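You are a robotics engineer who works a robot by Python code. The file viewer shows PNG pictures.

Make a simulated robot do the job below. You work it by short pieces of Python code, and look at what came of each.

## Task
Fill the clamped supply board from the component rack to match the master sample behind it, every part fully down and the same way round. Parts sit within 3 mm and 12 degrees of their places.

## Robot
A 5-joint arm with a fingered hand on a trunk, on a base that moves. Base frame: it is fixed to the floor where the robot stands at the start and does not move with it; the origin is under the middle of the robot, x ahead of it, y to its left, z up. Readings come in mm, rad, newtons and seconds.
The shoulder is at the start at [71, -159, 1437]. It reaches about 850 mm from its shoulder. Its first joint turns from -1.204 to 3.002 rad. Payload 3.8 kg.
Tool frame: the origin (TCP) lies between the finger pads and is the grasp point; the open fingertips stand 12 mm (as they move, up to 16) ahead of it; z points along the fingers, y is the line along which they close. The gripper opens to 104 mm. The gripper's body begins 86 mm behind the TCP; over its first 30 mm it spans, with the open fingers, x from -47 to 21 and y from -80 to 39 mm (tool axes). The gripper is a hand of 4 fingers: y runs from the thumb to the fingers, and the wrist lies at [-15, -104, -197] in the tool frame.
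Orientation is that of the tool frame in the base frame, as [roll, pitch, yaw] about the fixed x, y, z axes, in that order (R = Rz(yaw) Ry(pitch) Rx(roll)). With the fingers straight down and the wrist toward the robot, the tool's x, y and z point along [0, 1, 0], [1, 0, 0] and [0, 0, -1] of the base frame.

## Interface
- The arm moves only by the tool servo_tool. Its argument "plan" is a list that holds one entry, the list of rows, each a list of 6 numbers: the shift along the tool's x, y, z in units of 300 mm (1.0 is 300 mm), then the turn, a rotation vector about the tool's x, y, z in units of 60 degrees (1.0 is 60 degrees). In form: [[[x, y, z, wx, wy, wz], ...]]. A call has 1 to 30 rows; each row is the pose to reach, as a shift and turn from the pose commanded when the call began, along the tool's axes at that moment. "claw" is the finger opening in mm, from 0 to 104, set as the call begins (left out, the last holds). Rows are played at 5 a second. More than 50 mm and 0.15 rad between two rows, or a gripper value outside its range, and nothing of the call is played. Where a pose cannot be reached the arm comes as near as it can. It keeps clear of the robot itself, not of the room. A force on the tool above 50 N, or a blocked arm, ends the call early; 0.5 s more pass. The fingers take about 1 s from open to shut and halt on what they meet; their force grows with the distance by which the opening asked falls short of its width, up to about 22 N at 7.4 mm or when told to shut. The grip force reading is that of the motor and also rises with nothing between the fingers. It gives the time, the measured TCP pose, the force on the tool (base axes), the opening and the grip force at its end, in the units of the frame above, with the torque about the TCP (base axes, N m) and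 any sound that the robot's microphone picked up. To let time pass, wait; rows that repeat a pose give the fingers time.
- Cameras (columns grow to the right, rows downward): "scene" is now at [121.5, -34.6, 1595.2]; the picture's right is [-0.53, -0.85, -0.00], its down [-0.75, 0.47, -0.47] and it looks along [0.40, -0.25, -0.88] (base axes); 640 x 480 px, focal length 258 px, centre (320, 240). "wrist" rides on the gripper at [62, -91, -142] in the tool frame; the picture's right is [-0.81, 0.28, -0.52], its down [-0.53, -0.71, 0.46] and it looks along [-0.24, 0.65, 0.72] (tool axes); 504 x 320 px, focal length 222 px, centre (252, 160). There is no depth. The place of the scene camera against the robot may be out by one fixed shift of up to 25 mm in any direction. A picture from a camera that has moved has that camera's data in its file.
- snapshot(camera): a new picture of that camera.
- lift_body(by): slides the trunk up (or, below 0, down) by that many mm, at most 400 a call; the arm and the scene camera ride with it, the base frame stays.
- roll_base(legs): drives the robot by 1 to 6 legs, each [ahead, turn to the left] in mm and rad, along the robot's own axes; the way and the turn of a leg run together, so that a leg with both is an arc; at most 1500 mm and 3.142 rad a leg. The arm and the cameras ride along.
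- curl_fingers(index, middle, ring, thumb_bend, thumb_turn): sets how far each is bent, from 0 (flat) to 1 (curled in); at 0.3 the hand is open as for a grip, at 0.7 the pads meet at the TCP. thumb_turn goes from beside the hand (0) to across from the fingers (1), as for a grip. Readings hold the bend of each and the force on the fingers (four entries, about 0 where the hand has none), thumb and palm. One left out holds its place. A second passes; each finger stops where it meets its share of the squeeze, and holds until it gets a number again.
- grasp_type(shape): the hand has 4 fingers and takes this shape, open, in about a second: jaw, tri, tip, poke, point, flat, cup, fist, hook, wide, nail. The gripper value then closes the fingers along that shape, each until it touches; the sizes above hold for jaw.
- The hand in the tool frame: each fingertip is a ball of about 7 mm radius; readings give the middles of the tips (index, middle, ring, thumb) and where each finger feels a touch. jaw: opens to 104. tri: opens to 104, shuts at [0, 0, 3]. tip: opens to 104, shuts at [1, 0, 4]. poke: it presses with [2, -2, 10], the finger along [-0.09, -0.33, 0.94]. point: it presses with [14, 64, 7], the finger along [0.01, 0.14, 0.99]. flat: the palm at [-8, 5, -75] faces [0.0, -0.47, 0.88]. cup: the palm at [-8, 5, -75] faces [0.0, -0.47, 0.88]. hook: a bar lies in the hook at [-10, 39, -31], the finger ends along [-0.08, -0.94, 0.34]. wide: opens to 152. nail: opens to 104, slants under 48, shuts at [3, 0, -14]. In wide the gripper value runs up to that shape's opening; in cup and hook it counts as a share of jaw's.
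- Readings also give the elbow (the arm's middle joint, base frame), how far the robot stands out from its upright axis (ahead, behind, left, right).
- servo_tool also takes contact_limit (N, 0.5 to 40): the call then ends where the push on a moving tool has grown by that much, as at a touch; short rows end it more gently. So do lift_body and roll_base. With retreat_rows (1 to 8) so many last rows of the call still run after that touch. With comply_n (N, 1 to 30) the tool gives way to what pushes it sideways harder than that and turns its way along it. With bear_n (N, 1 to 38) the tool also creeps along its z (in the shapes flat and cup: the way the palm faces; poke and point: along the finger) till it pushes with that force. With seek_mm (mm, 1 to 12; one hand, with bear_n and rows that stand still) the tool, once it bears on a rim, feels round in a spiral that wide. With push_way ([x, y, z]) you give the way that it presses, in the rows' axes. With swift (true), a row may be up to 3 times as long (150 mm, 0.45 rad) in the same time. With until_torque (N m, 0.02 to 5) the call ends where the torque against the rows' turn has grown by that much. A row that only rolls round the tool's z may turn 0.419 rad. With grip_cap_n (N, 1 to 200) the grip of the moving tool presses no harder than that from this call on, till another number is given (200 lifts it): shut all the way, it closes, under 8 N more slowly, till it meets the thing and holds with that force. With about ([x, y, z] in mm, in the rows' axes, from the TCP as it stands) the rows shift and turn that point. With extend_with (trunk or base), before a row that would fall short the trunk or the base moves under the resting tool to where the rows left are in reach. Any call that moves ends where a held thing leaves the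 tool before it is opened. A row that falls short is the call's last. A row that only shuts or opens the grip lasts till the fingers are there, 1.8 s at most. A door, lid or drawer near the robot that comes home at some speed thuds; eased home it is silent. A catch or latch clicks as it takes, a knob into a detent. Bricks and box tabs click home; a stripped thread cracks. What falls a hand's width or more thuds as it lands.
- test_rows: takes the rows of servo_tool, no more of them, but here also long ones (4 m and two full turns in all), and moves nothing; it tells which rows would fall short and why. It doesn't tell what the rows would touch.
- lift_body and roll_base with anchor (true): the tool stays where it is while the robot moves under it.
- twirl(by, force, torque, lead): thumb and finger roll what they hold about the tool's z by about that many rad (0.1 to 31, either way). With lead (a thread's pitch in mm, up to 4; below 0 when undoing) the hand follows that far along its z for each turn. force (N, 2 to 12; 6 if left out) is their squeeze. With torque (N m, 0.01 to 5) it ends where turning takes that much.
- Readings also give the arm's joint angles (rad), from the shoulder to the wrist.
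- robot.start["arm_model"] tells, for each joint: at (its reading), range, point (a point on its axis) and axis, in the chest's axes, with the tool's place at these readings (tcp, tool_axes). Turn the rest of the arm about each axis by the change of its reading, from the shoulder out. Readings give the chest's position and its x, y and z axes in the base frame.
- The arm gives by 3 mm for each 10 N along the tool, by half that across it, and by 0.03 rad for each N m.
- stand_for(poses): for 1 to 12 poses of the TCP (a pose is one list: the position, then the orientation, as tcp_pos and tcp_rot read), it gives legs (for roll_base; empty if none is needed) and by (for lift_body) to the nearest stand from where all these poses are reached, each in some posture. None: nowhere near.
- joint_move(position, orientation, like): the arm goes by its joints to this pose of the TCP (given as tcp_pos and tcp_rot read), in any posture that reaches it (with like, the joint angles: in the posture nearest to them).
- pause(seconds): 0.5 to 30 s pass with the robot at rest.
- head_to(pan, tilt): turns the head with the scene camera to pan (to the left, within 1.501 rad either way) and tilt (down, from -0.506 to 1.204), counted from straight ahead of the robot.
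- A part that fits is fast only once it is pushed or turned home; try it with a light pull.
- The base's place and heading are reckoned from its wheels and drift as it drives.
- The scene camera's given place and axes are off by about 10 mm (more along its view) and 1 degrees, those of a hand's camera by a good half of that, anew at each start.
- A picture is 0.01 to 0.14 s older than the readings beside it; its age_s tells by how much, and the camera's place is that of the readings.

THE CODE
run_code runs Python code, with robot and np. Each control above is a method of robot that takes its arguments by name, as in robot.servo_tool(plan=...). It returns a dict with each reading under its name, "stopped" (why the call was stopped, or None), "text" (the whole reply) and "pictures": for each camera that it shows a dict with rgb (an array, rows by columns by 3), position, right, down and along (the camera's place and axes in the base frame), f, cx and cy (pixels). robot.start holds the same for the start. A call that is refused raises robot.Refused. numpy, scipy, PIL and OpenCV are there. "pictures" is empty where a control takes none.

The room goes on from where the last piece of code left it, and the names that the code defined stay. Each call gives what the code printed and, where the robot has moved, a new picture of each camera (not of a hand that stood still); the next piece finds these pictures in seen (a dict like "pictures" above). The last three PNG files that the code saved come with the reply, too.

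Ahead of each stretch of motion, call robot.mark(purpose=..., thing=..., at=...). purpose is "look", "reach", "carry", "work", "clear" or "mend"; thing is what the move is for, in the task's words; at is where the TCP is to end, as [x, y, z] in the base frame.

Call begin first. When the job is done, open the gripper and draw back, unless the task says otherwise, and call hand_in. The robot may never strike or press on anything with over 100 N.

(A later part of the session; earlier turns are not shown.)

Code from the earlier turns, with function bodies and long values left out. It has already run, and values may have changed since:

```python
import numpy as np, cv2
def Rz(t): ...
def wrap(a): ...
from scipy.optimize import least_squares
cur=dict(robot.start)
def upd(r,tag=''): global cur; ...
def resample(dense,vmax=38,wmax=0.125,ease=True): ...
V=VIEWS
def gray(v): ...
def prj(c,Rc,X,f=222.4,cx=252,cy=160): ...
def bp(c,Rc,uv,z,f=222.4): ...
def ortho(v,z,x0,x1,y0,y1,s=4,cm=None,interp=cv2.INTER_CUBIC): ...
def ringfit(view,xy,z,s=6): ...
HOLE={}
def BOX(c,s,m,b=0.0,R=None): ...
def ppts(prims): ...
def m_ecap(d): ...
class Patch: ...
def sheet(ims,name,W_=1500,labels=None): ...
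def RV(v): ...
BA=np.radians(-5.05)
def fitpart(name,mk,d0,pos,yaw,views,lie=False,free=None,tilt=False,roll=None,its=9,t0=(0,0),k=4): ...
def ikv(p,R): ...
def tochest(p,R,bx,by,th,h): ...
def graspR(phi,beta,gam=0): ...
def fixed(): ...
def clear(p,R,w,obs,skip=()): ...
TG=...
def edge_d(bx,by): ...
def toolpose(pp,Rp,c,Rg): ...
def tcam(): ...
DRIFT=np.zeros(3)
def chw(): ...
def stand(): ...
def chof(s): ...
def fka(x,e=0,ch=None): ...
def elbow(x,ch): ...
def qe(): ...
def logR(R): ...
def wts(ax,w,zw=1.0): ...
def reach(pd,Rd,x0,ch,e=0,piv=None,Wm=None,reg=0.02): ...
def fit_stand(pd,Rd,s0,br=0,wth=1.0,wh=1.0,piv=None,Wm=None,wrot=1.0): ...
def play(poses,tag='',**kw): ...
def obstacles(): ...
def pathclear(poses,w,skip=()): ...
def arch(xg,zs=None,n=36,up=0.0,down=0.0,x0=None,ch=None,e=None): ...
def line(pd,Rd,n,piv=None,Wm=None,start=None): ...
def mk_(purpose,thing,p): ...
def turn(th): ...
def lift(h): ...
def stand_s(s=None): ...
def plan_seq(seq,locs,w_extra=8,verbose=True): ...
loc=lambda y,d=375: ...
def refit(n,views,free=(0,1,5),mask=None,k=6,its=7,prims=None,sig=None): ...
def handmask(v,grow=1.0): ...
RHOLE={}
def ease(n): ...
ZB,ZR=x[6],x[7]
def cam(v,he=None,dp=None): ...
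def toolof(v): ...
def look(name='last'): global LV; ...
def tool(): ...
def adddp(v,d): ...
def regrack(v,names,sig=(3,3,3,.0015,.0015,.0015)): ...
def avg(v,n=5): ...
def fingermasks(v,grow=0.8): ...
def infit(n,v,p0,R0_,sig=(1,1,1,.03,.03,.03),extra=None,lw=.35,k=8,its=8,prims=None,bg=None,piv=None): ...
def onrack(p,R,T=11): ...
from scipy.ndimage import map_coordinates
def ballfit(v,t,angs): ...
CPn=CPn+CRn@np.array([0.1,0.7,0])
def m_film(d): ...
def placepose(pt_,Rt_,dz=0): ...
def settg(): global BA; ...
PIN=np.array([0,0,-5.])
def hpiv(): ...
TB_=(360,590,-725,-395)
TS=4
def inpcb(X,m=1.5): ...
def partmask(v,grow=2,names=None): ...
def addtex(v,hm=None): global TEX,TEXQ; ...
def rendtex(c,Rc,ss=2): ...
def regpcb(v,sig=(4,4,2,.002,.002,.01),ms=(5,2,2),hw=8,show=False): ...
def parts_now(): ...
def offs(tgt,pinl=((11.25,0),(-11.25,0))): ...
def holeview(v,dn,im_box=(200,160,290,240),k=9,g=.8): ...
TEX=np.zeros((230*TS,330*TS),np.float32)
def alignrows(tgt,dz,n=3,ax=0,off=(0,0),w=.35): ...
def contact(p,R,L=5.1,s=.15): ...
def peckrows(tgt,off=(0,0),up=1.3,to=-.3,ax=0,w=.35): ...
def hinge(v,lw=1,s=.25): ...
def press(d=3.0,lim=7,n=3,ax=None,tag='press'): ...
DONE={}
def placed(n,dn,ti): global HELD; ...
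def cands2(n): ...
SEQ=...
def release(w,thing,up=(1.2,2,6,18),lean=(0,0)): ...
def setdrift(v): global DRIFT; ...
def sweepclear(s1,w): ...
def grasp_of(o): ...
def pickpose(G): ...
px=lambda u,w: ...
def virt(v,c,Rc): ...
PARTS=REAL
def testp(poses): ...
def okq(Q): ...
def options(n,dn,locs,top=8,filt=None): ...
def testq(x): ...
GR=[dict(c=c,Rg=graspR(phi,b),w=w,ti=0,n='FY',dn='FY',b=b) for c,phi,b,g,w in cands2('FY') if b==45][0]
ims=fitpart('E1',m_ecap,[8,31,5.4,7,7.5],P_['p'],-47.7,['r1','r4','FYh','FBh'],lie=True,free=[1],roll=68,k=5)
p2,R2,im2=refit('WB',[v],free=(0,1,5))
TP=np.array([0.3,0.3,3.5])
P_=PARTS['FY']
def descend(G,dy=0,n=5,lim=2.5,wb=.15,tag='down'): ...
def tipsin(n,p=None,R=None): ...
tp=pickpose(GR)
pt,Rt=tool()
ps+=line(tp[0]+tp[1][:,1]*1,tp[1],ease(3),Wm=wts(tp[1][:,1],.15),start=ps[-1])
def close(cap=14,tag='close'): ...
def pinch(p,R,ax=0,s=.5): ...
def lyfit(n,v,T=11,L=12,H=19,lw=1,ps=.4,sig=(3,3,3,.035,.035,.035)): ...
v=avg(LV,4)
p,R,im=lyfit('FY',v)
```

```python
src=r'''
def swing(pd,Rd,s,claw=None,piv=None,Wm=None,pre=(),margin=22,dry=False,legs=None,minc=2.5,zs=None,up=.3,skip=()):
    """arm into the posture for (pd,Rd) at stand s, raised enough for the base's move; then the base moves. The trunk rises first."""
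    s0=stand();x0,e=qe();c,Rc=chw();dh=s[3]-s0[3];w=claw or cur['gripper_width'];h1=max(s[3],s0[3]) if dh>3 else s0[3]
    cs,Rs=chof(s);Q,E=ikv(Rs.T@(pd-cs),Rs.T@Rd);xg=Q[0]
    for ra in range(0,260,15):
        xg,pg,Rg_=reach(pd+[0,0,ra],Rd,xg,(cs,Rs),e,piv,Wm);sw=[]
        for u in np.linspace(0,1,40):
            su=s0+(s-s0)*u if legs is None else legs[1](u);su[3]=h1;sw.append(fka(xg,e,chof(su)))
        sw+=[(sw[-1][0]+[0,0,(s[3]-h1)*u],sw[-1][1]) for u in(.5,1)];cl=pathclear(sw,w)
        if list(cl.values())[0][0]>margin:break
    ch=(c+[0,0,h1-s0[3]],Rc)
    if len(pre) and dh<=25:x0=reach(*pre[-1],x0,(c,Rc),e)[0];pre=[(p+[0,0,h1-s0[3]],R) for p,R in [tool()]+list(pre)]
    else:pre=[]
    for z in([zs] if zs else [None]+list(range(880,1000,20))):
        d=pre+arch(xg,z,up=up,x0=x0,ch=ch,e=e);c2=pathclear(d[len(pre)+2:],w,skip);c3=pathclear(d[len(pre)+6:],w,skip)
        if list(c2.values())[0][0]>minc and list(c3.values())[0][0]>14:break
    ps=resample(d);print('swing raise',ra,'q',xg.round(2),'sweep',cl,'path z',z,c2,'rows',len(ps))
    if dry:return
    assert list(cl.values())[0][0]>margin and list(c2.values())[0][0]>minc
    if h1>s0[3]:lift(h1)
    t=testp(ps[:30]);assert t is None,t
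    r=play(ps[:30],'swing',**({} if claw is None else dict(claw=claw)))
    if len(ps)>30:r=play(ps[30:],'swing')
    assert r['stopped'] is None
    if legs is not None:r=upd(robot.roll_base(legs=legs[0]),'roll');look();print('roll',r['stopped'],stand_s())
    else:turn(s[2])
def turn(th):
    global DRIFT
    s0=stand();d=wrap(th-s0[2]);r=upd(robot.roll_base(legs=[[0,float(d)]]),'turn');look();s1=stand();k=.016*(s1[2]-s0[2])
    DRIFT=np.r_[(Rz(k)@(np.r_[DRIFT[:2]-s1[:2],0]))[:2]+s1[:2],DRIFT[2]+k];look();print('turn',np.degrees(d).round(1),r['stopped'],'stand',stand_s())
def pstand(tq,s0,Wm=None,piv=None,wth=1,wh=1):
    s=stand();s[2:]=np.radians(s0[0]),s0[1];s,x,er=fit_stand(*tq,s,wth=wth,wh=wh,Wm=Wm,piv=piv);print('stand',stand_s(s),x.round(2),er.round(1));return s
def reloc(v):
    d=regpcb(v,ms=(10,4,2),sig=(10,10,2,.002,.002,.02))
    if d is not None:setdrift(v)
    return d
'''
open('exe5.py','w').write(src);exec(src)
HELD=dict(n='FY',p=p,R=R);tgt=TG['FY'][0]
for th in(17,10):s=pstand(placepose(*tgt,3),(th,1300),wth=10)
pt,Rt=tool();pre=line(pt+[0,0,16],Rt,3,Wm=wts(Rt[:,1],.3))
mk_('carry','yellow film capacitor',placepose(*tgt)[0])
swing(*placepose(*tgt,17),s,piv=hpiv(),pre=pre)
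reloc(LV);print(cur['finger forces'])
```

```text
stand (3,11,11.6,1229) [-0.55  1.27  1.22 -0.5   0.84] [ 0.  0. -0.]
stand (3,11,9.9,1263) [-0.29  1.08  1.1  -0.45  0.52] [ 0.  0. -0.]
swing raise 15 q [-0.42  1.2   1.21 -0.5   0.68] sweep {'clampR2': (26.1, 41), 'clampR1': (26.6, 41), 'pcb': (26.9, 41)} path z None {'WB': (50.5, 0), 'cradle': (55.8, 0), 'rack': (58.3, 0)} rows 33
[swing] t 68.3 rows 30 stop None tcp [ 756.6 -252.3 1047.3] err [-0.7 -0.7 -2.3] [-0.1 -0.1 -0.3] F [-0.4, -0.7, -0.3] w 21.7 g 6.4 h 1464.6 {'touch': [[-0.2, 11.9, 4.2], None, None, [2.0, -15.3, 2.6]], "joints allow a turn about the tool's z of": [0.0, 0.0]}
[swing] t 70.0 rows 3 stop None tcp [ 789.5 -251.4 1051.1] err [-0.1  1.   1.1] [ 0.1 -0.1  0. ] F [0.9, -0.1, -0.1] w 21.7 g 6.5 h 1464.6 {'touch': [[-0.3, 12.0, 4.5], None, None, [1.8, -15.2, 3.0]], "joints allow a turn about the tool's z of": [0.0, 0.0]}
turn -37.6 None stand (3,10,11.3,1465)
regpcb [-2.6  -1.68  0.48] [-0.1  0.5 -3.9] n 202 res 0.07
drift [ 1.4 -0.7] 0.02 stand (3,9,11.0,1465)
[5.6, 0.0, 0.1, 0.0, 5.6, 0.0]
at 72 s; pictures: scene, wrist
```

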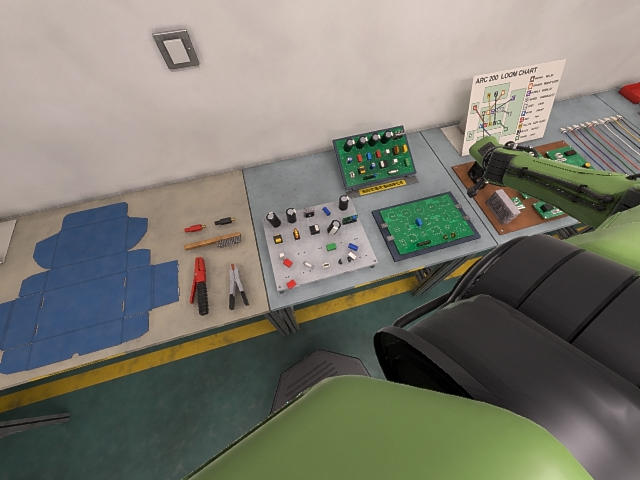

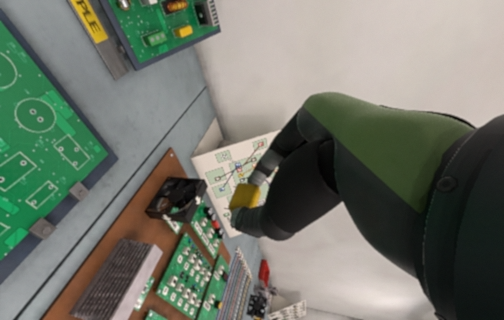

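```python
wl=bp(*cam(V['r3']),np.array([1115,297])/4.5,790);print('wall',wl.round(),edge_d(*wl[:2]))
sc=robot.snapshot(camera='scene')['pictures']['scene']
v=LV;addtex(v);V['FYa']=v
for nm,u,z in(('fan',(170,215),800),('fan top',(205,182),870),('heats',(120,240),830),('chart',(222,233),790),('chart2',(193,157),790)):print(nm,bp(*cam(v),u,z).round())
_fx=fixed
def fixed():
    o=_fx();Rb=Rz(BA);f=lambda c,s:dict(p=np.array(c,float),R=Rb,pr=[BOX((0,0,0),s,0)])
    o['wall']=f((wl[0]+50,wl[1],1200),(100,4000,1400));o['bench2']=f((520,-1000,830),(420,400,110));o['chart']=f((760,-1000,930),(140,380,300));return o
for th in(11,5,0):
    s=pstand(placepose(*tgt,3),(th,1280),wth=300);x=ikv(*tochest(*placepose(*tgt,3),*s))[0][0];o=[]
    for dp_,yw in(([3,0,0],0),([0,3,0],0),([0,0,12],0),([0,0,0],2)):
        tq=placepose(tgt[0]+dp_,Rz(np.radians(yw))@tgt[1],3);x2,p_,R_=reach(*tq,x,chof(s),0,hpiv(),wts(tgt[1][:,0],.35,1.5));o.append(np.degrees(tgt[1].T@logR(R_@tq[1].T)).round(1).tolist())
    print(o)
```

```text
wall [980.  13. 790.] -600.5524849321083
fan [ 560. -910.  800.]
fan top [ 630. -877.  870.]
heats [ 461. -793.  830.]
chart [  658. -1225.   790.]
chart2 [ 721. -901.  790.]
stand (3,9,11.0,1245) [-0.43  1.18  1.18 -0.49  0.69] [ 0.  0. -0.]
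[[-0.3, -0.1, 0.0], [0.2, 0.0, -0.0], [-0.3, -0.1, 0.0], [0.6, 0.1, -0.0]]
stand (3,9,5.0,1292) [-0.02  0.9   0.98 -0.41  0.18] [-0. -0. -0.]
[[-0.1, -0.0, -0.0], [0.2, 0.0, 0.0], [-0.6, -0.1, -0.0], [-0.6, -0.1, -0.0]]
stand (3,9,0.0,1306) [ 0.17  0.78  0.88 -0.37 -0.05] [-0. -0. -0.]
[[-0.0, -0.0, -0.0], [0.2, 0.0, 0.0], [-0.6, -0.0, -0.0], [-1.0, -0.1, -0.0]]
at 72 s; pictures: none, as the robot has not moved
```

```python
def sink(h,minc=8):
    pt,Rt=tool();dh=h-stand()[3];cl=pathclear([(pt+[0,0,dh*u],Rt) for u in np.linspace(0,1,12)],cur['gripper_width']);print('sink',round(dh),cl);assert list(cl.values())[0][0]>minc;lift(h)
s=pstand(placepose(*tgt,3),(np.degrees(stand()[2]),1250),wth=300)
sink(s[3]);v=avg(LV,4);V['FYp']=v;regpcb(v,ms=(5,2,2));addtex(v)
print('refit holes',[(ringfit('FYa',h,ZB)-h).round(2) for h in HOLE['FY']],[(ringfit('FYp',h,ZB)-h).round(2) for h in HOLE['FY']])
im=hinge(v,s=.3);offs(tgt)
sheet([im,ortho(V['FYa'],ZB,400,560,-720,-600,4)],'a.png')
```

```text
stand (3,9,11.0,1244) [-0.43  1.18  1.18 -0.49  0.69] [ 0.  0. -0.]
sink -221 {'pcb': (10.3, 11), 'table': (20.3, 11), 'clampR1': (24.7, 11)}
lift -220.6 None stand (2,10,11.1,1246) tcp [ 479.3 -669.3  833. ]
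regpcb [-1.07  1.37 -0.43] [-0.3 -0.6  2.6] n 872 res 0.12
refit holes [array([ 0.69, -0.01]), array([-0.44,  0.99])] [array([-0.8 ,  0.34]), array([-0.46,  0.83])]
FY infit [ 0.14  0.08 -0.2  -0.35 -2.07  1.21] sd [0.12 0.18 0.19 0.4  0.82 0.34] rms 6.5
leads vs holes (part axes) [[12.67, 11.08, 11.95], [12.68, 10.79, 11.26]] tilt/yaw [-2.4 -1.8  0.7]
at 75 s; pictures: scene, wrist, a.png
```

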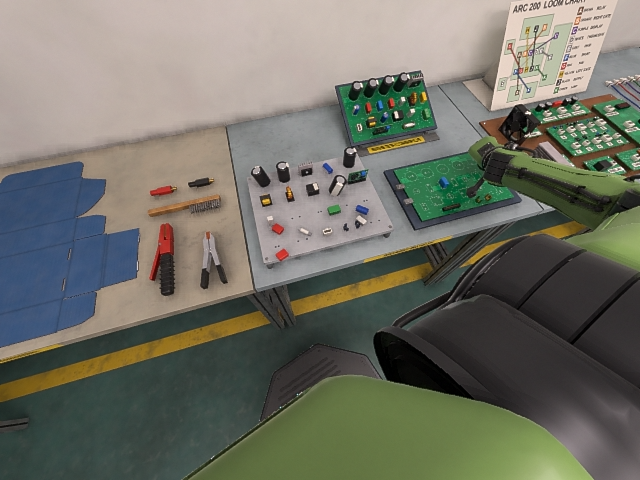

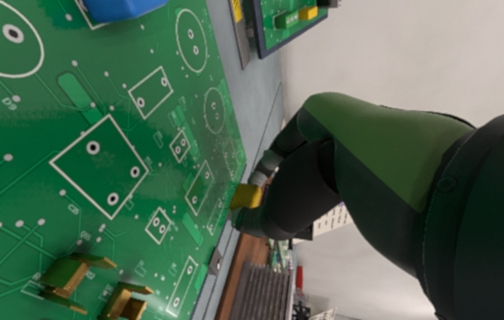

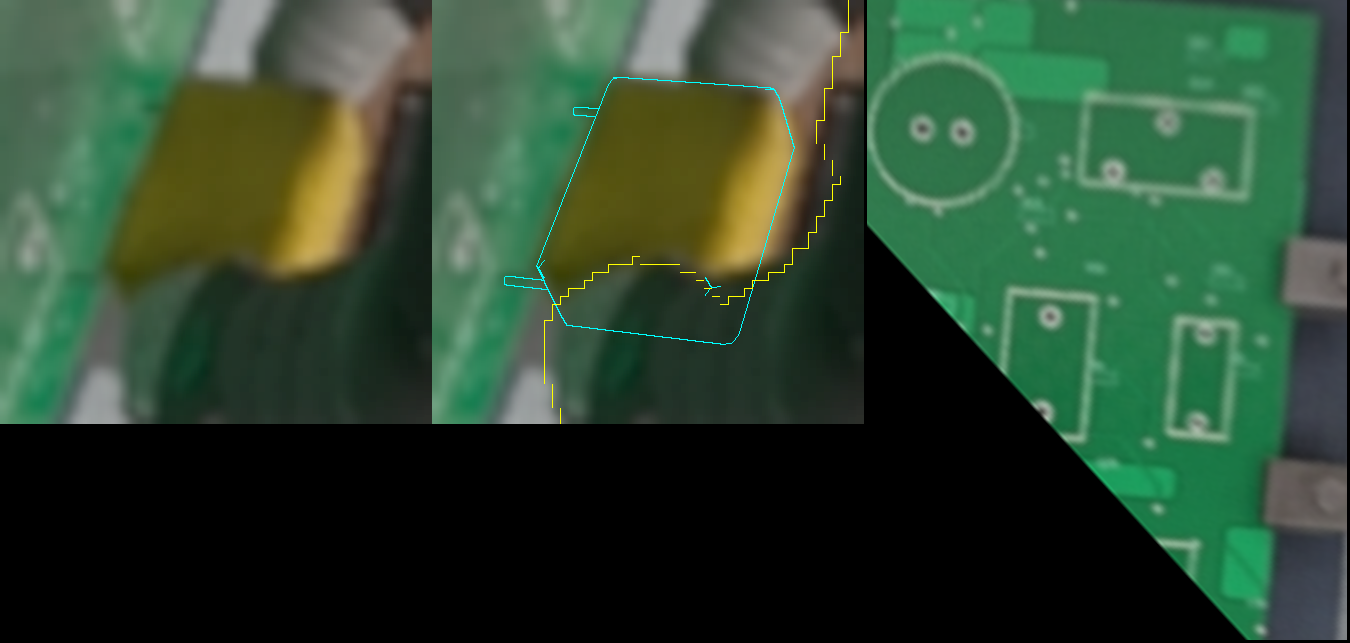

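```python
src=r'''
def symcen(c,hx,hy):
    a,b=np.meshgrid(np.arange(-hx,hx+.01,.25),np.arange(-hy,hy+.01,.25));D=np.stack([a.ravel(),b.ravel()],1)@Rz(BA)[:2,:2].T;T=cv2.GaussianBlur(TEX,(0,0),1.2)
    g=lambda X:map_coordinates(T,[(TB_[1]-X[:,0])*TS-.5,(TB_[3]-X[:,1])*TS-.5],order=1)
    return least_squares(lambda x:g(c+x+D)-g(c+x-D),[0.,0],loss='soft_l1',f_scale=15,diff_step=None,x_scale=.2).x+c
def pinview(v,n,p,R,k=14,pad=5,gain=4):
    pr=[a for a in PARTS[n]['mk'](PARTS[n]['d']) if a['m']==9];c,Rc=tcam();ims=[];g=v['rgb'].astype(np.float32).mean(2)
    for a in pr:
        e=prj(c,Rc,np.array([np.r_[a['c'][:2],-5],np.r_[a['c'][:2],0]])@R.T+p);x0,y0=np.floor(e.mean(0)-[10,8]).astype(int);w=g[y0:y0+16,x0:x0+20]
        m=np.median(w[:,:10]);im=np.clip(cv2.resize((w-m)*gain+140,None,fx=k,fy=k,interpolation=cv2.INTER_CUBIC),0,255).astype(np.uint8);im=np.dstack([im]*3)
        for u in (e-[x0,y0])*k:cv2.circle(im,(int(u[0]),int(u[1])),2,(255,0,0),-1)
        ims.append(im)
    return ims
def pinoff(v,n,p,R):
    """sideways offset (px) of each dark or bright lead from the model"""
    c,Rc=tcam();g=v['rgb'].astype(np.float32).mean(2);out=[]
    for a in PARTS[n]['mk'](PARTS[n]['d']):
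        if a['m']!=9:continue
        e=prj(c,Rc,np.array([np.r_[a['c'][:2],-4.5],np.r_[a['c'][:2],-2.2]])@R.T+p);d=(e[1]-e[0]);nn=np.array([-d[1],d[0]])/np.linalg.norm(d);ss=np.arange(-4,4.01,.1)
        X=e[0]+np.linspace(0,1,6)[:,None,None]*d+ss[None,:,None]*nn-.5;pf=map_coordinates(g,[X[...,1],X[...,0]],order=3).mean(0)
        r=pf[15:-15]-(pf[:-30]+pf[30:])/2;k=np.abs(r[7:-7]).argmax()+7;out.append((np.r_[a['c'][:2],-3.3],e.mean(0)+nn*ss[15+k],nn,round(float(ss[15+k]),2),round(float(r[k]),1)))
    return out
def pinres(obs,s=.12):
    c,Rc=tcam();return lambda p,R:[(prj(c,Rc,p+R@X)-uv)@nn/s for X,uv,nn,_,ct in obs if abs(ct)>3.5]
'''
open('vis4.py','w').write(src);exec(src)
SZ={'C1':(5,9),'C2':(5,9),'C3':(5,9),'C4':(5,9),'EA':(5,8),'EB':(8,5),'R1':(15,8),'R2':(15,8),'FB':(15,8),'FY':(15,8),'W1':(8,5),'W2':(5,8),'TO':(16,5),'TR':(15,15),'CN':(10,4),'TB':(14,5)}
PIT={'C1':10,'C2':10,'C3':10,'C4':10,'EA':7.5,'EB':7.5,'R1':22.5,'R2':22.5,'FB':22.5,'FY':22.5,'W1':7.5,'W2':7.5,'TO':24,'CN':12,'TB':20}
for n,(hx,hy) in SZ.items():
    c=HOLE[n].mean(0);c2=symcen(c,hx,hy);print(n,(c2-c).round(2),end=' ')
    if n in PIT:d=HOLE[n][0]-HOLE[n][1];a=BA+np.round((np.arctan2(d[1],d[0])-BA)/(np.pi/2))*np.pi/2;d=np.array([np.cos(a),np.sin(a)])*PIT[n]/2;HOLE[n]=np.array([c2+d,c2-d])
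    else:HOLE[n]+=c2-c
settg();tgt=TG['FY'][0]
print();print(cur['fingertips'],V['FYg']['rd']['fingertips'])
po=pinoff(v,'FY',HELD['p'],HELD['R']);print([o[3:] for o in po])
p,R,im=infit('FY',v,HELD['p'],HELD['R'],sig=(.5,.5,.5,.02,.1,.02),lw=1,extra=lambda p,R:np.r_[pinres(po)(p,R),pinch(p,R,s=.4)]);HELD.update(p=p,R=R);offs(tgt);print(pinch(p,R,s=1))
sheet([im]+pinview(v,'FY',p,R),'a.png')
```

```text
C1 [ 0.   -0.02] C2 [-0.05 -0.02] C3 [ 0.01 -0.09] C4 [-0.08  0.06] EA [-0.01  0.02] EB [0.03 0.01] R1 [-0.13 -0.07] R2 [-0.13 -0.07] FB [-0.14  0.01] FY [-0.02  0.33] W1 [-0.11 -0.05] W2 [0.06 0.24] TO [-0.08 -0.4 ] TR [-0.12  0.08] CN [-0.02 -0.06] TB [ 0.11 -0.1 ] 
[[0.0, 17.5, 3.6], [-8.3, -2.2, -59.6], [-25.2, -4.1, -66.0], [0.7, -19.8, 2.8]] [[0.0, 17.5, 3.6], [-8.9, -3.4, -52.2], [-25.6, -6.7, -60.7], [1.7, -21.1, 3.4]]
[(-0.4, -10.1), (-0.4, -8.5)]
FY infit [ 0.   -0.05 -0.04 -1.12 -0.64  1.37] sd [0.13 0.18 0.25 0.58 0.7  0.37] rms 6.3
leads vs holes (part axes) [[13.21, 10.58, 12.38], [13.25, 10.35, 10.99]] tilt/yaw [-3.  -3.6  0.5]
[np.float64(0.24012463571001127)]
at 75 s; pictures: a.png
```

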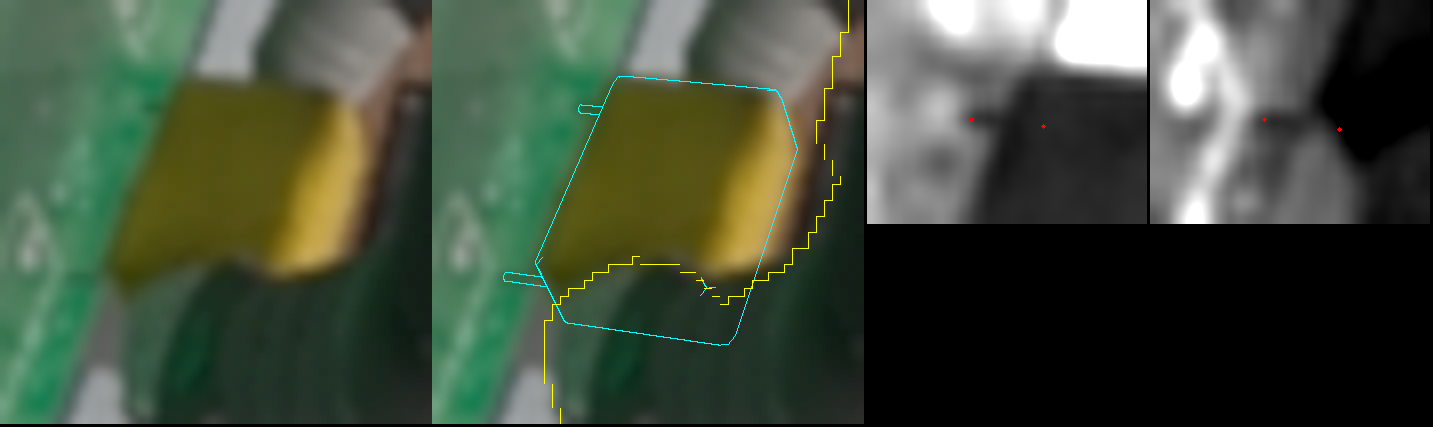

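```python
def refine(v,s=.35,sr=.015,lw=1,ps=.4,ax=0,use_pins=True,extra=None):
    n=HELD['n'];po=pinoff(v,n,HELD['p'],HELD['R']) if use_pins else [];print('pins',[o[3:] for o in po],end=' ')
    p,R,im=infit(n,v,HELD['p'],HELD['R'],sig=(s,s,s,sr,.1,sr),lw=lw,its=6,extra=lambda p,R:np.r_[pinres(po,.15)(p,R),pinch(p,R,ax,s=ps),extra(p,R) if extra else []]);HELD.update(p=p,R=R);return im
r=play(alignrows(tgt,7.5,4),'align');v=avg(LV,4);regpcb(v);offs(tgt);im=refine(v);offs(tgt)
sheet([im,holeview(v,'FY',(205,170,275,230),8)]+pinview(v,'FY',HELD['p'],HELD['R']),'a.png')
```

```text
residual turn [-5.3 -0.9  0.1]
[align] t 77.4 rows 4 stop None tcp [ 464.1 -678.2  822.3] err [-1.5 -1.9 -1. ] [ 0.3 -0.  -0. ] F [0.1, -0.5, -0.8] w 20.6 g 6.1 h 1245.9 {'touch': [[-0.3, 12.4, 3.8], None, None, [0.5, -14.5, 2.5]], "joints allow a turn about the tool's z of": [0.0, 0.0]}
regpcb [-0.1   1.15 -0.33] [ 0.8 -0.9  1.5] n 948 res 0.05
leads vs holes (part axes) [[-1.29, -0.57, 1.32], [-1.29, -0.63, 0.95]] tilt/yaw [-5.  -1.   0.1]
pins [(-1.8, 10.5), (0.0, -13.4)] FY infit [ 0.    0.05 -0.17 -2.94  0.76 -1.3 ] sd [0.11 0.16 0.21 0.55 0.77 0.39] rms 7.2
leads vs holes (part axes) [[-0.7, 0.41, 1.56], [-0.65, -0.84, 0.8]] tilt/yaw [-4.2 -2.1  3.1]
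at 77 s; pictures: scene, wrist, a.png
```

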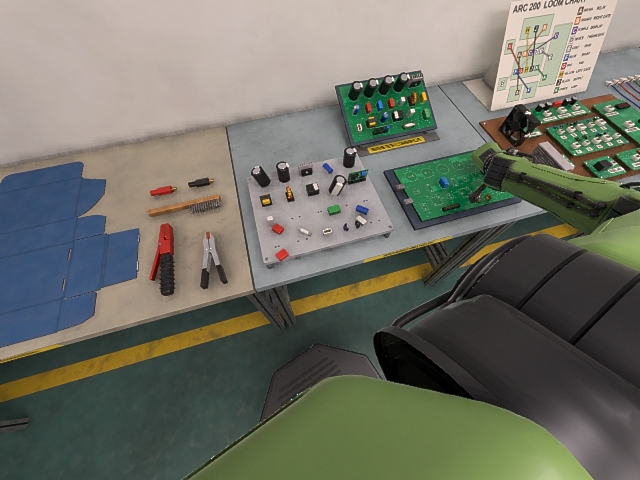

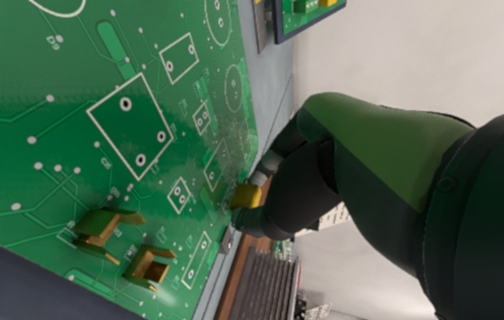

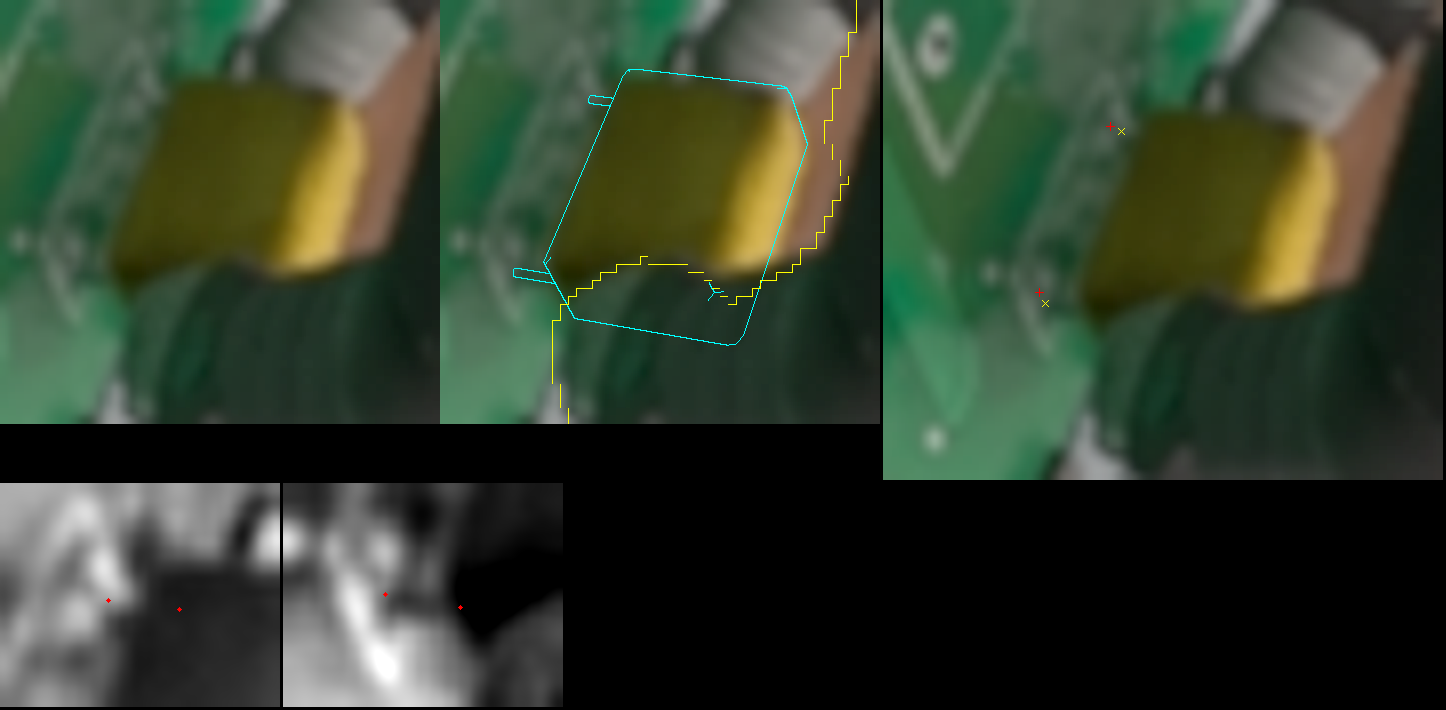

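```python
HELD.update(p=p,R=R)
def pinoff(v,n,p,R):
    c,Rc=tcam();g=v['rgb'].astype(np.float32).mean(2);out=[]
    for a in PARTS[n]['mk'](PARTS[n]['d']):
        if a['m']!=9:continue
        e=prj(c,Rc,np.array([np.r_[a['c'][:2],-4.5],np.r_[a['c'][:2],-2.2]])@R.T+p);d=(e[1]-e[0]);nn=np.array([-d[1],d[0]])/np.linalg.norm(d);ss=np.arange(-4,4.01,.1)
        X=e[0]+np.linspace(0,1,6)[:,None,None]*d+ss[None,:,None]*nn-.5;pf=map_coordinates(g,[X[...,1],X[...,0]],order=3).mean(0)
        r=pf[15:-15]-(pf[:-30]+pf[30:])/2;k=r[10:-10].argmin()+10;out.append((np.r_[a['c'][:2],-3.3],e.mean(0)+nn*ss[15+k],nn,round(float(ss[15+k]),2),round(float(r[k]),1) if 10<k<len(r)-11 and r[k]<0 else 0))
    return out
def peckrows(tgt,off=(0,0),up=1.3,to=-.3,ax=0,w=.5):
    x,e=qe();ch=chw();Wm=wts(tgt[1][:,ax],w,1.5);pt,Rt=tool();piv=hpiv();tip=pt+Rt@piv;goal=tgt[0]+tgt[1]@np.r_[off,0];Rd=tgt[1]@HELD['R'].T;out=[];h=tip[2]-goal[2]
    way=([(np.r_[tip[:2]+.3*(goal-tip)[:2],goal[2]+up],.3)] if h<.6 else [])+[(goal+[0,0,up],1),(goal+[0,0,up*.5],1),(goal+[0,0,-1],1),(goal+[0,0,-3],1),(goal+[0,0,to-5],1)]
    for t_,u in way:
        R=RV(logR(Rd@Rt.T)*u)@Rt;x,p,R=reach(t_-R@piv,R,x,ch,e,piv,Wm);out.append((p,R))
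    print('residual turn',np.degrees(tgt[1].T@logR(out[-1][1]@Rd.T)).round(1));return out
offs(tgt)
r=play(peckrows(tgt,up=1.4),'peck',contact_limit=3);v=avg(LV,4);regpcb(v);offs(tgt);H1=dict(HELD);im=hinge(v,s=.15);offs(tgt);print(cur['finger forces'])
sheet([im,holeview(v,'FY',(205,170,275,230),8)],'a.png')
```

```text
leads vs holes (part axes) [[-1.29, -0.57, 1.32], [-1.29, -0.63, 0.95]] tilt/yaw [-5.  -1.   0.1]
residual turn [-4.2 -1.4  0.1]
[peck] t 78.9 rows 5 stop None tcp [ 466.9 -677.3  816.6] err [ 1.5 -0.7  1. ] [-0.3  0.2 -0.2] F [0.1, -0.7, 1.7] w 20.5 g 6.7 h 1245.9 {'touch': [[0.4, 13.0, 3.9], None, None, [1.1, -14.4, 2.8]], "joints allow a turn about the tool's z of": [0.0, 0.0]}
regpcb [-1.17  0.8  -0.03] [ 0.3 -0.   3.3] n 941 res 0.05
leads vs holes (part axes) [[0.76, 0.37, -4.06], [0.77, 0.32, -4.57]] tilt/yaw [-4.5 -1.3  0.1]
FY infit [-0.11  0.17 -0.2  -0.07 -1.92 -0.09] sd [0.08 0.11 0.12 0.4  0.75 0.32] rms 6.3
leads vs holes (part axes) [[0.95, -0.14, -3.66], [0.95, -0.24, -4.19]] tilt/yaw [-6.5 -1.4  0.2]
[5.5, 0.0, 0.1, 0.1, 5.7, 0.0]
at 79 s; pictures: scene, wrist, a.png
```

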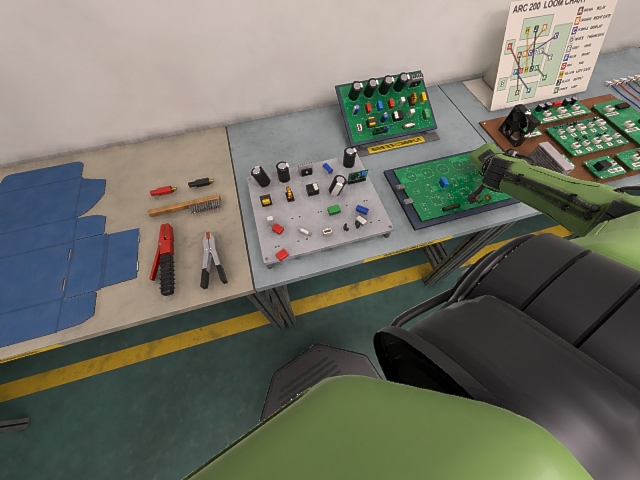

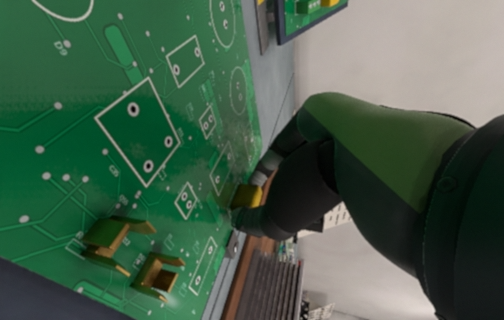

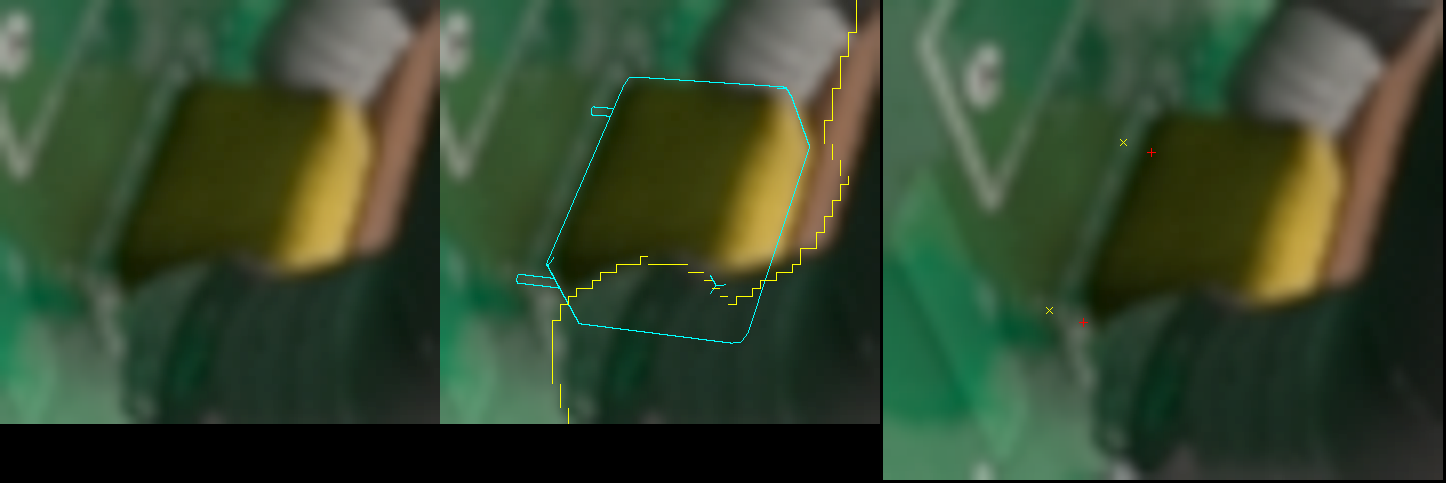

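```python
def seat(tgt,over=2.6,lim=7,n=3,k=1.0):
    pt,Rt=tool();cp=HELD['R'].T@(TP-HELD['p']);pp,Rp=parts_now();tip=pp+Rp@PIN
    goal=np.r_[tip[:2]*.5+tgt[0][:2]*.5,tgt[0][2]]+tgt[1]@cp;now=pt+Rt@TP;goal[:2]=now[:2]+k*(goal-now)[:2];print('seat move',(goal-now).round(1))
    ps=line(goal-Rt@TP,Rt,1,Wm=wts(Rt[:,1],.3));ps+=line(goal-Rt@TP-[0,0,over],Rt,n-1,Wm=wts(Rt[:,1],.3),start=ps[-1]);return play(ps,'seat',contact_limit=lim)
mk_('work','yellow film capacitor',tool()[0])
r=seat(tgt,3);v=avg(LV,2);regpcb(v);offs(tgt);im=hinge(v,s=.15);offs(tgt);print(cur['finger forces'])
```

```text
seat move [-0.2 -1.9 -0.6]
[seat] t 80.0 rows 3 stop None tcp [ 466.4 -678.9  815.4] err [ 0.3 -0.7  2.5] [-0.1 -0.  -0.1] F [-1.2, -1.5, 4.6] w 22.0 g 13.8 h 1245.5 {'touch': [[-0.3, 12.7, 3.3], None, None, [1.1, -14.2, 2.6]], "joints allow a turn about the tool's z of": [0.0, 0.0]}
regpcb [-0.39  1.27 -0.22] [ 0.9 -0.9  2.5] n 927 res 0.06
leads vs holes (part axes) [[1.22, -1.26, -5.04], [1.22, -1.36, -5.59]] tilt/yaw [-6.5 -1.4  0.2]
FY infit [-0.13 -0.04 -0.07  0.17 10.62 -0.03] sd [0.09 0.11 0.12 0.4  0.92 0.34] rms 6.0
leads vs holes (part axes) [[1.01, 2.06, -5.68], [1.01, 2.02, -6.03]] tilt/yaw [ 4.1 -0.9  0.1]
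[9.6, 0.1, 0.1, 0.0, 10.0, 0.0]
at 80 s; pictures: scene, wrist
```

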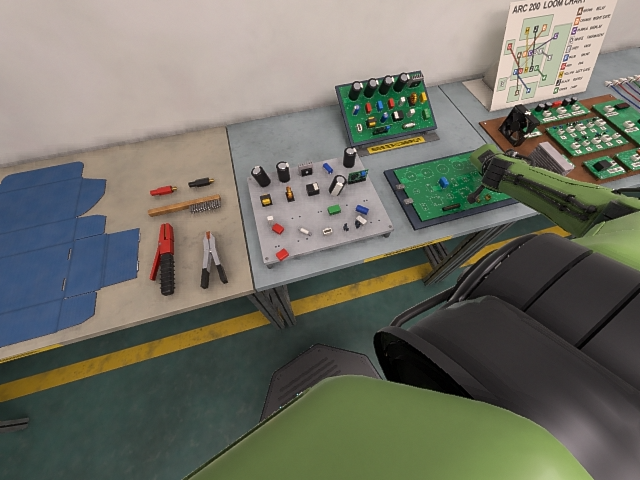

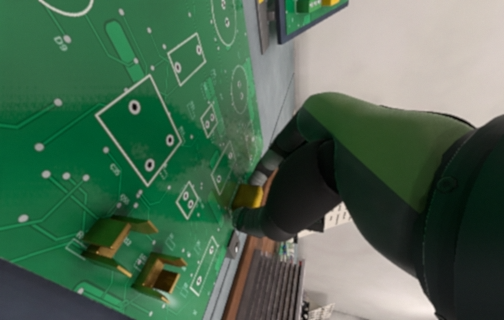

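```python
def check(n,v,free=(0,1,2,3,4),k=6):
    p,R,ims=refit(n,[v],free=free,sig=[.4,.4,1.5,.05,.05,.05],k=k);return ims
placed('FY','FY',0);r=release(36,'yellow film capacitor',up=(2.2,3,9,24));v=avg(LV,3);regpcb(v);sheet(check('FY',v),'a.png')
options('RB','R2',[stand()[:2],loc(-280)],filt=lambda phi,b,w:b<0)
```

```text
[release] t 81.3 rows 4 stop None tcp [ 466.  -681.1  837.1] err [-0.4 -3.8 -2. ] [ 0.2  0.1 -0.2] F [-0.9, 0.7, 0.0] w 36.4 g 0.1 h 1245.6 {"joints allow a turn about the tool's z of": [0.0, 0.0]}
regpcb [-1.29  1.41 -0.42] [-0.7 -0.6  2.8] n 986 res 0.05
FY refit [0.03 0.8  0.54 2.03 0.4 ] sd [0.14 0.16 0.11 0.49 0.35] rms 6.0
RB 180 -40 ti 0 [2. 9.] pick [(35, 57)] place []
RB 180 -40 ti 0 [ -26. -280.] pick [(65, 65)] place [(29, 29)]
RB 180 -40 ti 1 [2. 9.] pick [(35, 57)] place []
RB 180 -40 ti 1 [ -26. -280.] pick [(65, 65)] place [(22, 25), (29, 40), (45, 47)]
RB 180 -45 ti 0 [2. 9.] pick [(35, 59)] place []
RB 180 -45 ti 0 [ -26. -280.] pick [(67, 70)] place []
RB 180 -45 ti 1 [2. 9.] pick [(35, 59)] place []
RB 180 -45 ti 1 [ -26. -280.] pick [(67, 70)] place [(20, 20), (25, 40)]
at 81 s; pictures: scene, wrist, a.png
```

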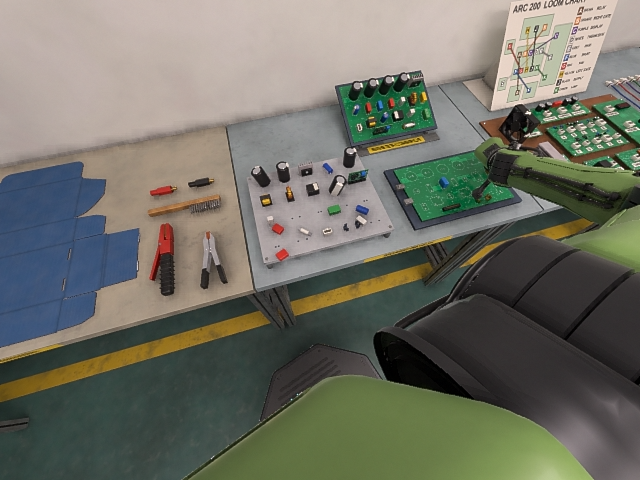

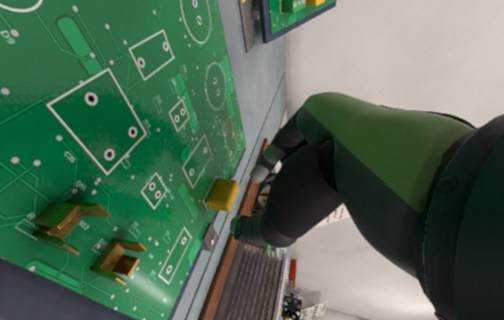

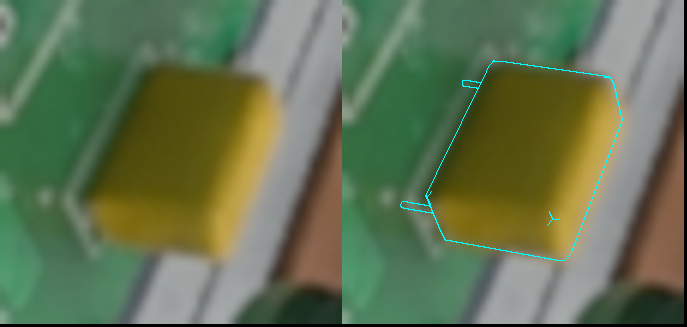

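```python
GR=[dict(c=np.array([0,3.6,12.5]),Rg=graspR(phi,b),w=w,ti=1,n='RB',dn='R2',b=b) for c,phi,b,g,w in cands2('RB') if b==-45][0]
tp=pickpose(GR)
for th in(40,45,50,55):s=pstand((tp[0]+[0,0,4],tp[1]),(th,1300),wth=10)
s=pstand((tp[0]+[0,0,4],tp[1]),(42,1300),wth=10);print(clear(*tp,36,obstacles(),('RB',)),clear(*tp,36,obstacles(),('RB','rack')),(tp[0]+tp[1]@CPn).round())
swing(tp[0]+[0,0,30],tp[1],s,dry=True)
```

```text
stand (2,9,40.0,1297) [-0.93  0.9   2.15 -0.14 -0.42] [ 0. -0. -0.]
stand (2,9,44.9,1342) [-0.92  0.76  1.98 -0.01 -0.5 ] [-0.  0.  0.]
stand (2,9,49.9,1389) [-0.89  0.64  1.8   0.12 -0.55] [-0.  0.  0.]
stand (2,9,54.8,1438) [-0.83  0.53  1.57  0.26 -0.6 ] [-0.  0.  0.]
stand (2,9,42.0,1315) [-0.93  0.84  2.08 -0.09 -0.45] [-0.  0.  0.]
(1.7, 'rack', 12) (37.8, 'table', 12) [ 303. -150.  894.]
swing raise 15 q [-0.95  1.08  2.34 -0.52 -0.25] sweep {'RB': (31.3, 35), 'rack': (42.3, 34), 'CN': (45.9, 24)} path z None {'rack': (59.9, 23), 'FB': (70.9, 10), 'WB': (75.9, 27)} rows 16
at 81 s; pictures: none, as the robot has not moved
```

```python
def astand(tq,l,th,h,**k):
    s,x,er=fit_stand(*tq,np.r_[l,np.radians(th),h],**k);print('stand',stand_s(s),x.round(2),er.round(1),'elbow',elbow(x,chof(s)).round());return s
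for y in(-240,-280):
    for h in(1300,1380):astand((tp[0]+[0,0,4],tp[1]),loc(y),67,h,wh=10)
    tq=toolpose(*TG['R2'][1],GR['c'],GR['Rg'])
    for th in(30,38):astand(tq,loc(y),th,1350,wth=10)
WB0=dict(PARTS['WB']);PARTS['WB']=dict(WB0,p=WB0['p']+WB0['R']@[0,0,20]);_st=stand
for y in(-240,-280,-320):
    stand=lambda:np.r_[loc(y),1.15,1300];PL=plan_seq(SEQ[1:],[loc(y)],verbose=False)
stand=_st;PARTS['WB']=WB0
```

```text
stand (-22,-240,65.7,1300) [-0.56  0.54  2.13 -0.61 -0.47] [-0.  0.  0.] elbow [ 266. -435. 1037.]
stand (-22,-240,66.6,1380) [-0.51  0.4   1.84 -0.37 -0.61] [-0.  0.  0.] elbow [ 231. -411. 1092.]
stand (-22,-240,30.0,1322) [-0.68  0.99  1.01  0.7   1.94] [-0. -0. -0.] elbow [ 185. -645. 1159.]
stand (-22,-240,38.0,1360) [-0.6   0.86  0.67  0.9   1.89] [0. 0. 0.] elbow [ 216. -595. 1160.]
stand (-26,-280,68.7,1300) [-0.48  0.51  2.09 -0.66 -0.48] [ 0. -0. -0.] elbow [ 272. -438. 1023.]
stand (-26,-280,68.7,1380) [-0.42  0.37  1.79 -0.42 -0.62] [ 0. -0. -0.] elbow [ 234. -416. 1079.]
stand (-26,-280,30.0,1328) [-0.68  0.98  1.15  0.56  1.92] [-0. -0. -0.] elbow [ 176. -684. 1161.]
stand (-26,-280,38.0,1376) [-0.6   0.83  0.81  0.76  1.85] [0. 0. 0.] elbow [ 204. -632. 1169.]
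cost 30.563694490192475
cost 36.37867918517123
cost 36.15336908385721
at 81 s; pictures: none, as the robot has not moved
```

```python
def fixdrift(s0):
    global DRIFT
    s1=stand();k=.018*(s1[2]-s0[2]);DRIFT=np.r_[(Rz(k)@(np.r_[DRIFT[:2]-s1[:2],0]))[:2]+s1[:2],DRIFT[2]+k];look()
def tcomp(d):return float(d/1.018+np.sign(d)*np.radians(.85))
def turn(th):
    s0=stand();d=wrap(th-s0[2]);r=upd(robot.roll_base(legs=[[0,tcomp(d)]]),'turn');look();fixdrift(s0);print('turn',np.degrees(d).round(1),r['stopped'],'stand',stand_s(),'wanted',np.degrees(th).round(1))
def legs_to(s):
    s0=stand();d=s[:2]-s0[:2];L=np.linalg.norm(d);a=np.arctan2(d[1],d[0])
    if abs(wrap(a-s0[2]))+abs(wrap(s[2]-a))>abs(wrap(a+np.pi-s0[2]))+abs(wrap(s[2]-a-np.pi)):a=wrap(a+np.pi);L=-L
    def f(u):
        if u<.4:return np.r_[s0[:2],s0[2]+(a-s0[2])*u/.4,s0[3]]
        if u<.7:return np.r_[s0[:2]+d*(u-.4)/.3,a,s0[3]]
        return np.r_[s[:2],a+(s[2]-a)*(u-.7)/.3,s0[3]]
    return [[0,tcomp(a-s0[2])],[float(L),0],[0,tcomp(s[2]-a)]],f
s=astand((tp[0]+[0,0,4],tp[1]),loc(-240),66,1320,wh=10)
print(testq(np.array([-0.55,0.52,2.08,-0.55,-0.5])),testq(np.array([-0.68,0.99,1.01,0.7,1.94])))
LG=legs_to(s);print(LG[0]);mk_('reach','red film capacitor',tp[0]);s0=stand()
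swing(tp[0]+[0,0,60],tp[1],s,legs=LG,margin=35);fixdrift(s0);print(stand_s(),tool()[0])
```

```text
stand (-22,-240,65.9,1320) [-0.55  0.5   2.06 -0.55 -0.51] [-0.  0.  0.] elbow [ 255. -430. 1050.]
None None
[[0, 1.271974265594435], [-250.25194021320016, 0], [0, -0.33271512877723186]]
swing raise 0 q [-0.58  0.65  2.25 -0.71 -0.36] sweep {'WA': (40.4, 5), 'CN': (49.4, 2), 'WB': (50.0, 0)} path z None {'WB': (49.9, 33), 'cradle': (53.9, 33), 'E1': (58.0, 26)} rows 15
lift 74.4 None stand (3,9,11.1,1317) tcp [ 466.  -681.5  910.4]
[swing] t 86.3 rows 15 stop None tcp [ 433.4 -217.4  897.7] err [ 1.3  3.3 -0.1] [-0.2 -0.2  0.1] F [-0.5, -0.1, 0.2] w 36.6 g 0.0 h 1317.1 {"joints allow a turn about the tool's z of": [0.0, 0.0]}
roll None (-29,-249,64.3,1318)
(-29,-249,65.2,1318) [406.81 -32.37 896.59]
at 92 s; pictures: scene, wrist
```

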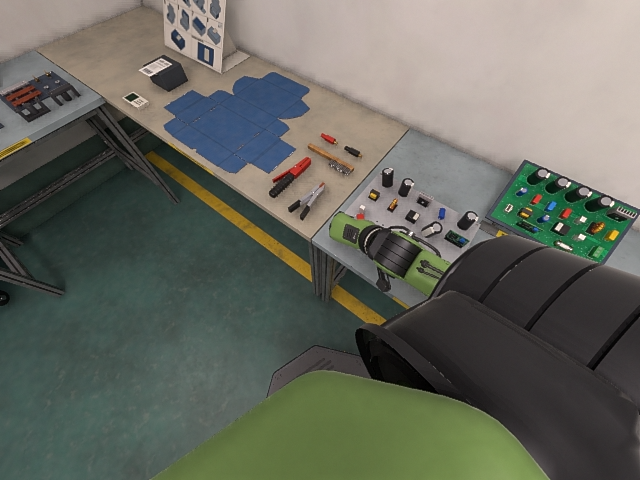

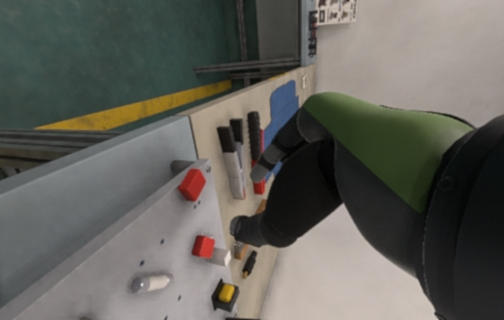

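```python
src=r'''
COL={'R':(190,45,40),'F':(215,175,45),'T':(50,130,55),'E':(40,60,140),'W':(210,205,200)}
def coarse(v,rng=24):
    g=gray(v);D=np.clip((cv2.GaussianBlur(g,(0,0),3.5)-cv2.GaussianBlur(g,(0,0),1.1))/(cv2.GaussianBlur(g,(0,0),3.5)+20),0,.15)/.15*(cv2.medianBlur(v['rgb'][:,:,0],9)>100);D=D*(handmask(v,5)==0);c,Rc=cam(v)
    X=np.array(list(RHOLE.values()));X=X[((X-c)@Rc)[:,2]>30];best=[];cen=X.mean(0);s=stand()
    for th in np.radians(np.arange(-2,2.1,.5)):
        a,b=np.meshgrid(np.arange(-rng,rng,.5),np.arange(-rng,rng,.5));T=np.stack([a.ravel(),b.ravel(),0*a.ravel()],1)
        uv=prj(np.zeros(3),Rz(th)@Rc,X[None]-c-T[:,None])-.5;sc=map_coordinates(D,[uv[...,1],uv[...,0]],order=1).sum(1)-(T**2).sum(1)/2000-(th/.035)**2*.3;k=sc.argmax();best.append((sc[k],th,T[k]))
    sc,th,T=max(best,key=lambda b:b[0]);print('coarse',round(sc,1),T[:2],np.degrees(th).round(1));adddp(v,np.r_[T,0,0,th])
def near(v,k=4,skip=()):
    c,Rc=cam(v);m=handmask(v,3);out=[]
    for n,P_ in PARTS.items():
        if n in DONE or n in skip or n in('CN','WA','FU') or (HELD and n==HELD['n']):continue
        X=P_['p']+P_['R']@[0,0,10];d=(X-c)@Rc
        if d[2]<40:continue
        uv=prj(c,Rc,X)
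        if 12<uv[0]<492 and 12<uv[1]<308 and not m[int(uv[1]),int(uv[0])]:out.append((d[2],n))
    return [n for _,n in sorted(out)[:k]]
def overlay(v,names,k=4):
    ims=[]
    for n in names:
        P_=PARTS[n];pr=P_['mk'](P_['d']);a=Patch(v,ppts(pr)@P_['R'].T+P_['p'],pad=8)
        if a.ok:ims.append(a.pic(pr,P_['p'],P_['R'],k=k))
    return ims
def relocr(v,skip=()):
    coarse(v);setdrift(v);ns=near(v,skip=skip);print(ns);regrack(v,ns,sig=(3,3,1.5,.002,.002,.01));setdrift(v);return ns
'''
open('vis5.py','w').write(src);exec(src)
v=avg(LV,3);V['RBh']=v;ns=relocr(v);p,R,im=refit('RB',[v,V['r4']]);PARTS['RB'].update(p=p,R=R)
sheet(im[:1]+overlay(v,['RA','WA','FU','TR']),'a.png')
```

```text
coarse 5.4 [6.5 1. ] 0.0
drift [3.9 0.8] 0.94 stand (-22,-248,65.2,1318)
['RB', 'RA', 'TR']
reg [0.62 1.77 0.52] [-3.92  4.15 -2.51] rms 5.8 {'h5a': [-0.3, -0.2], 'h7a': [-0.1, -0.0], 'h7b': [-0.0, 0.1]}
drift [4.9 3.3] 0.8 stand (-22,-245,65.1,1318)
RB refit [-0.06 -0.12 -0.05] sd [0.04 0.06 0.22] rms 4.6
at 92 s; pictures: a.png
```

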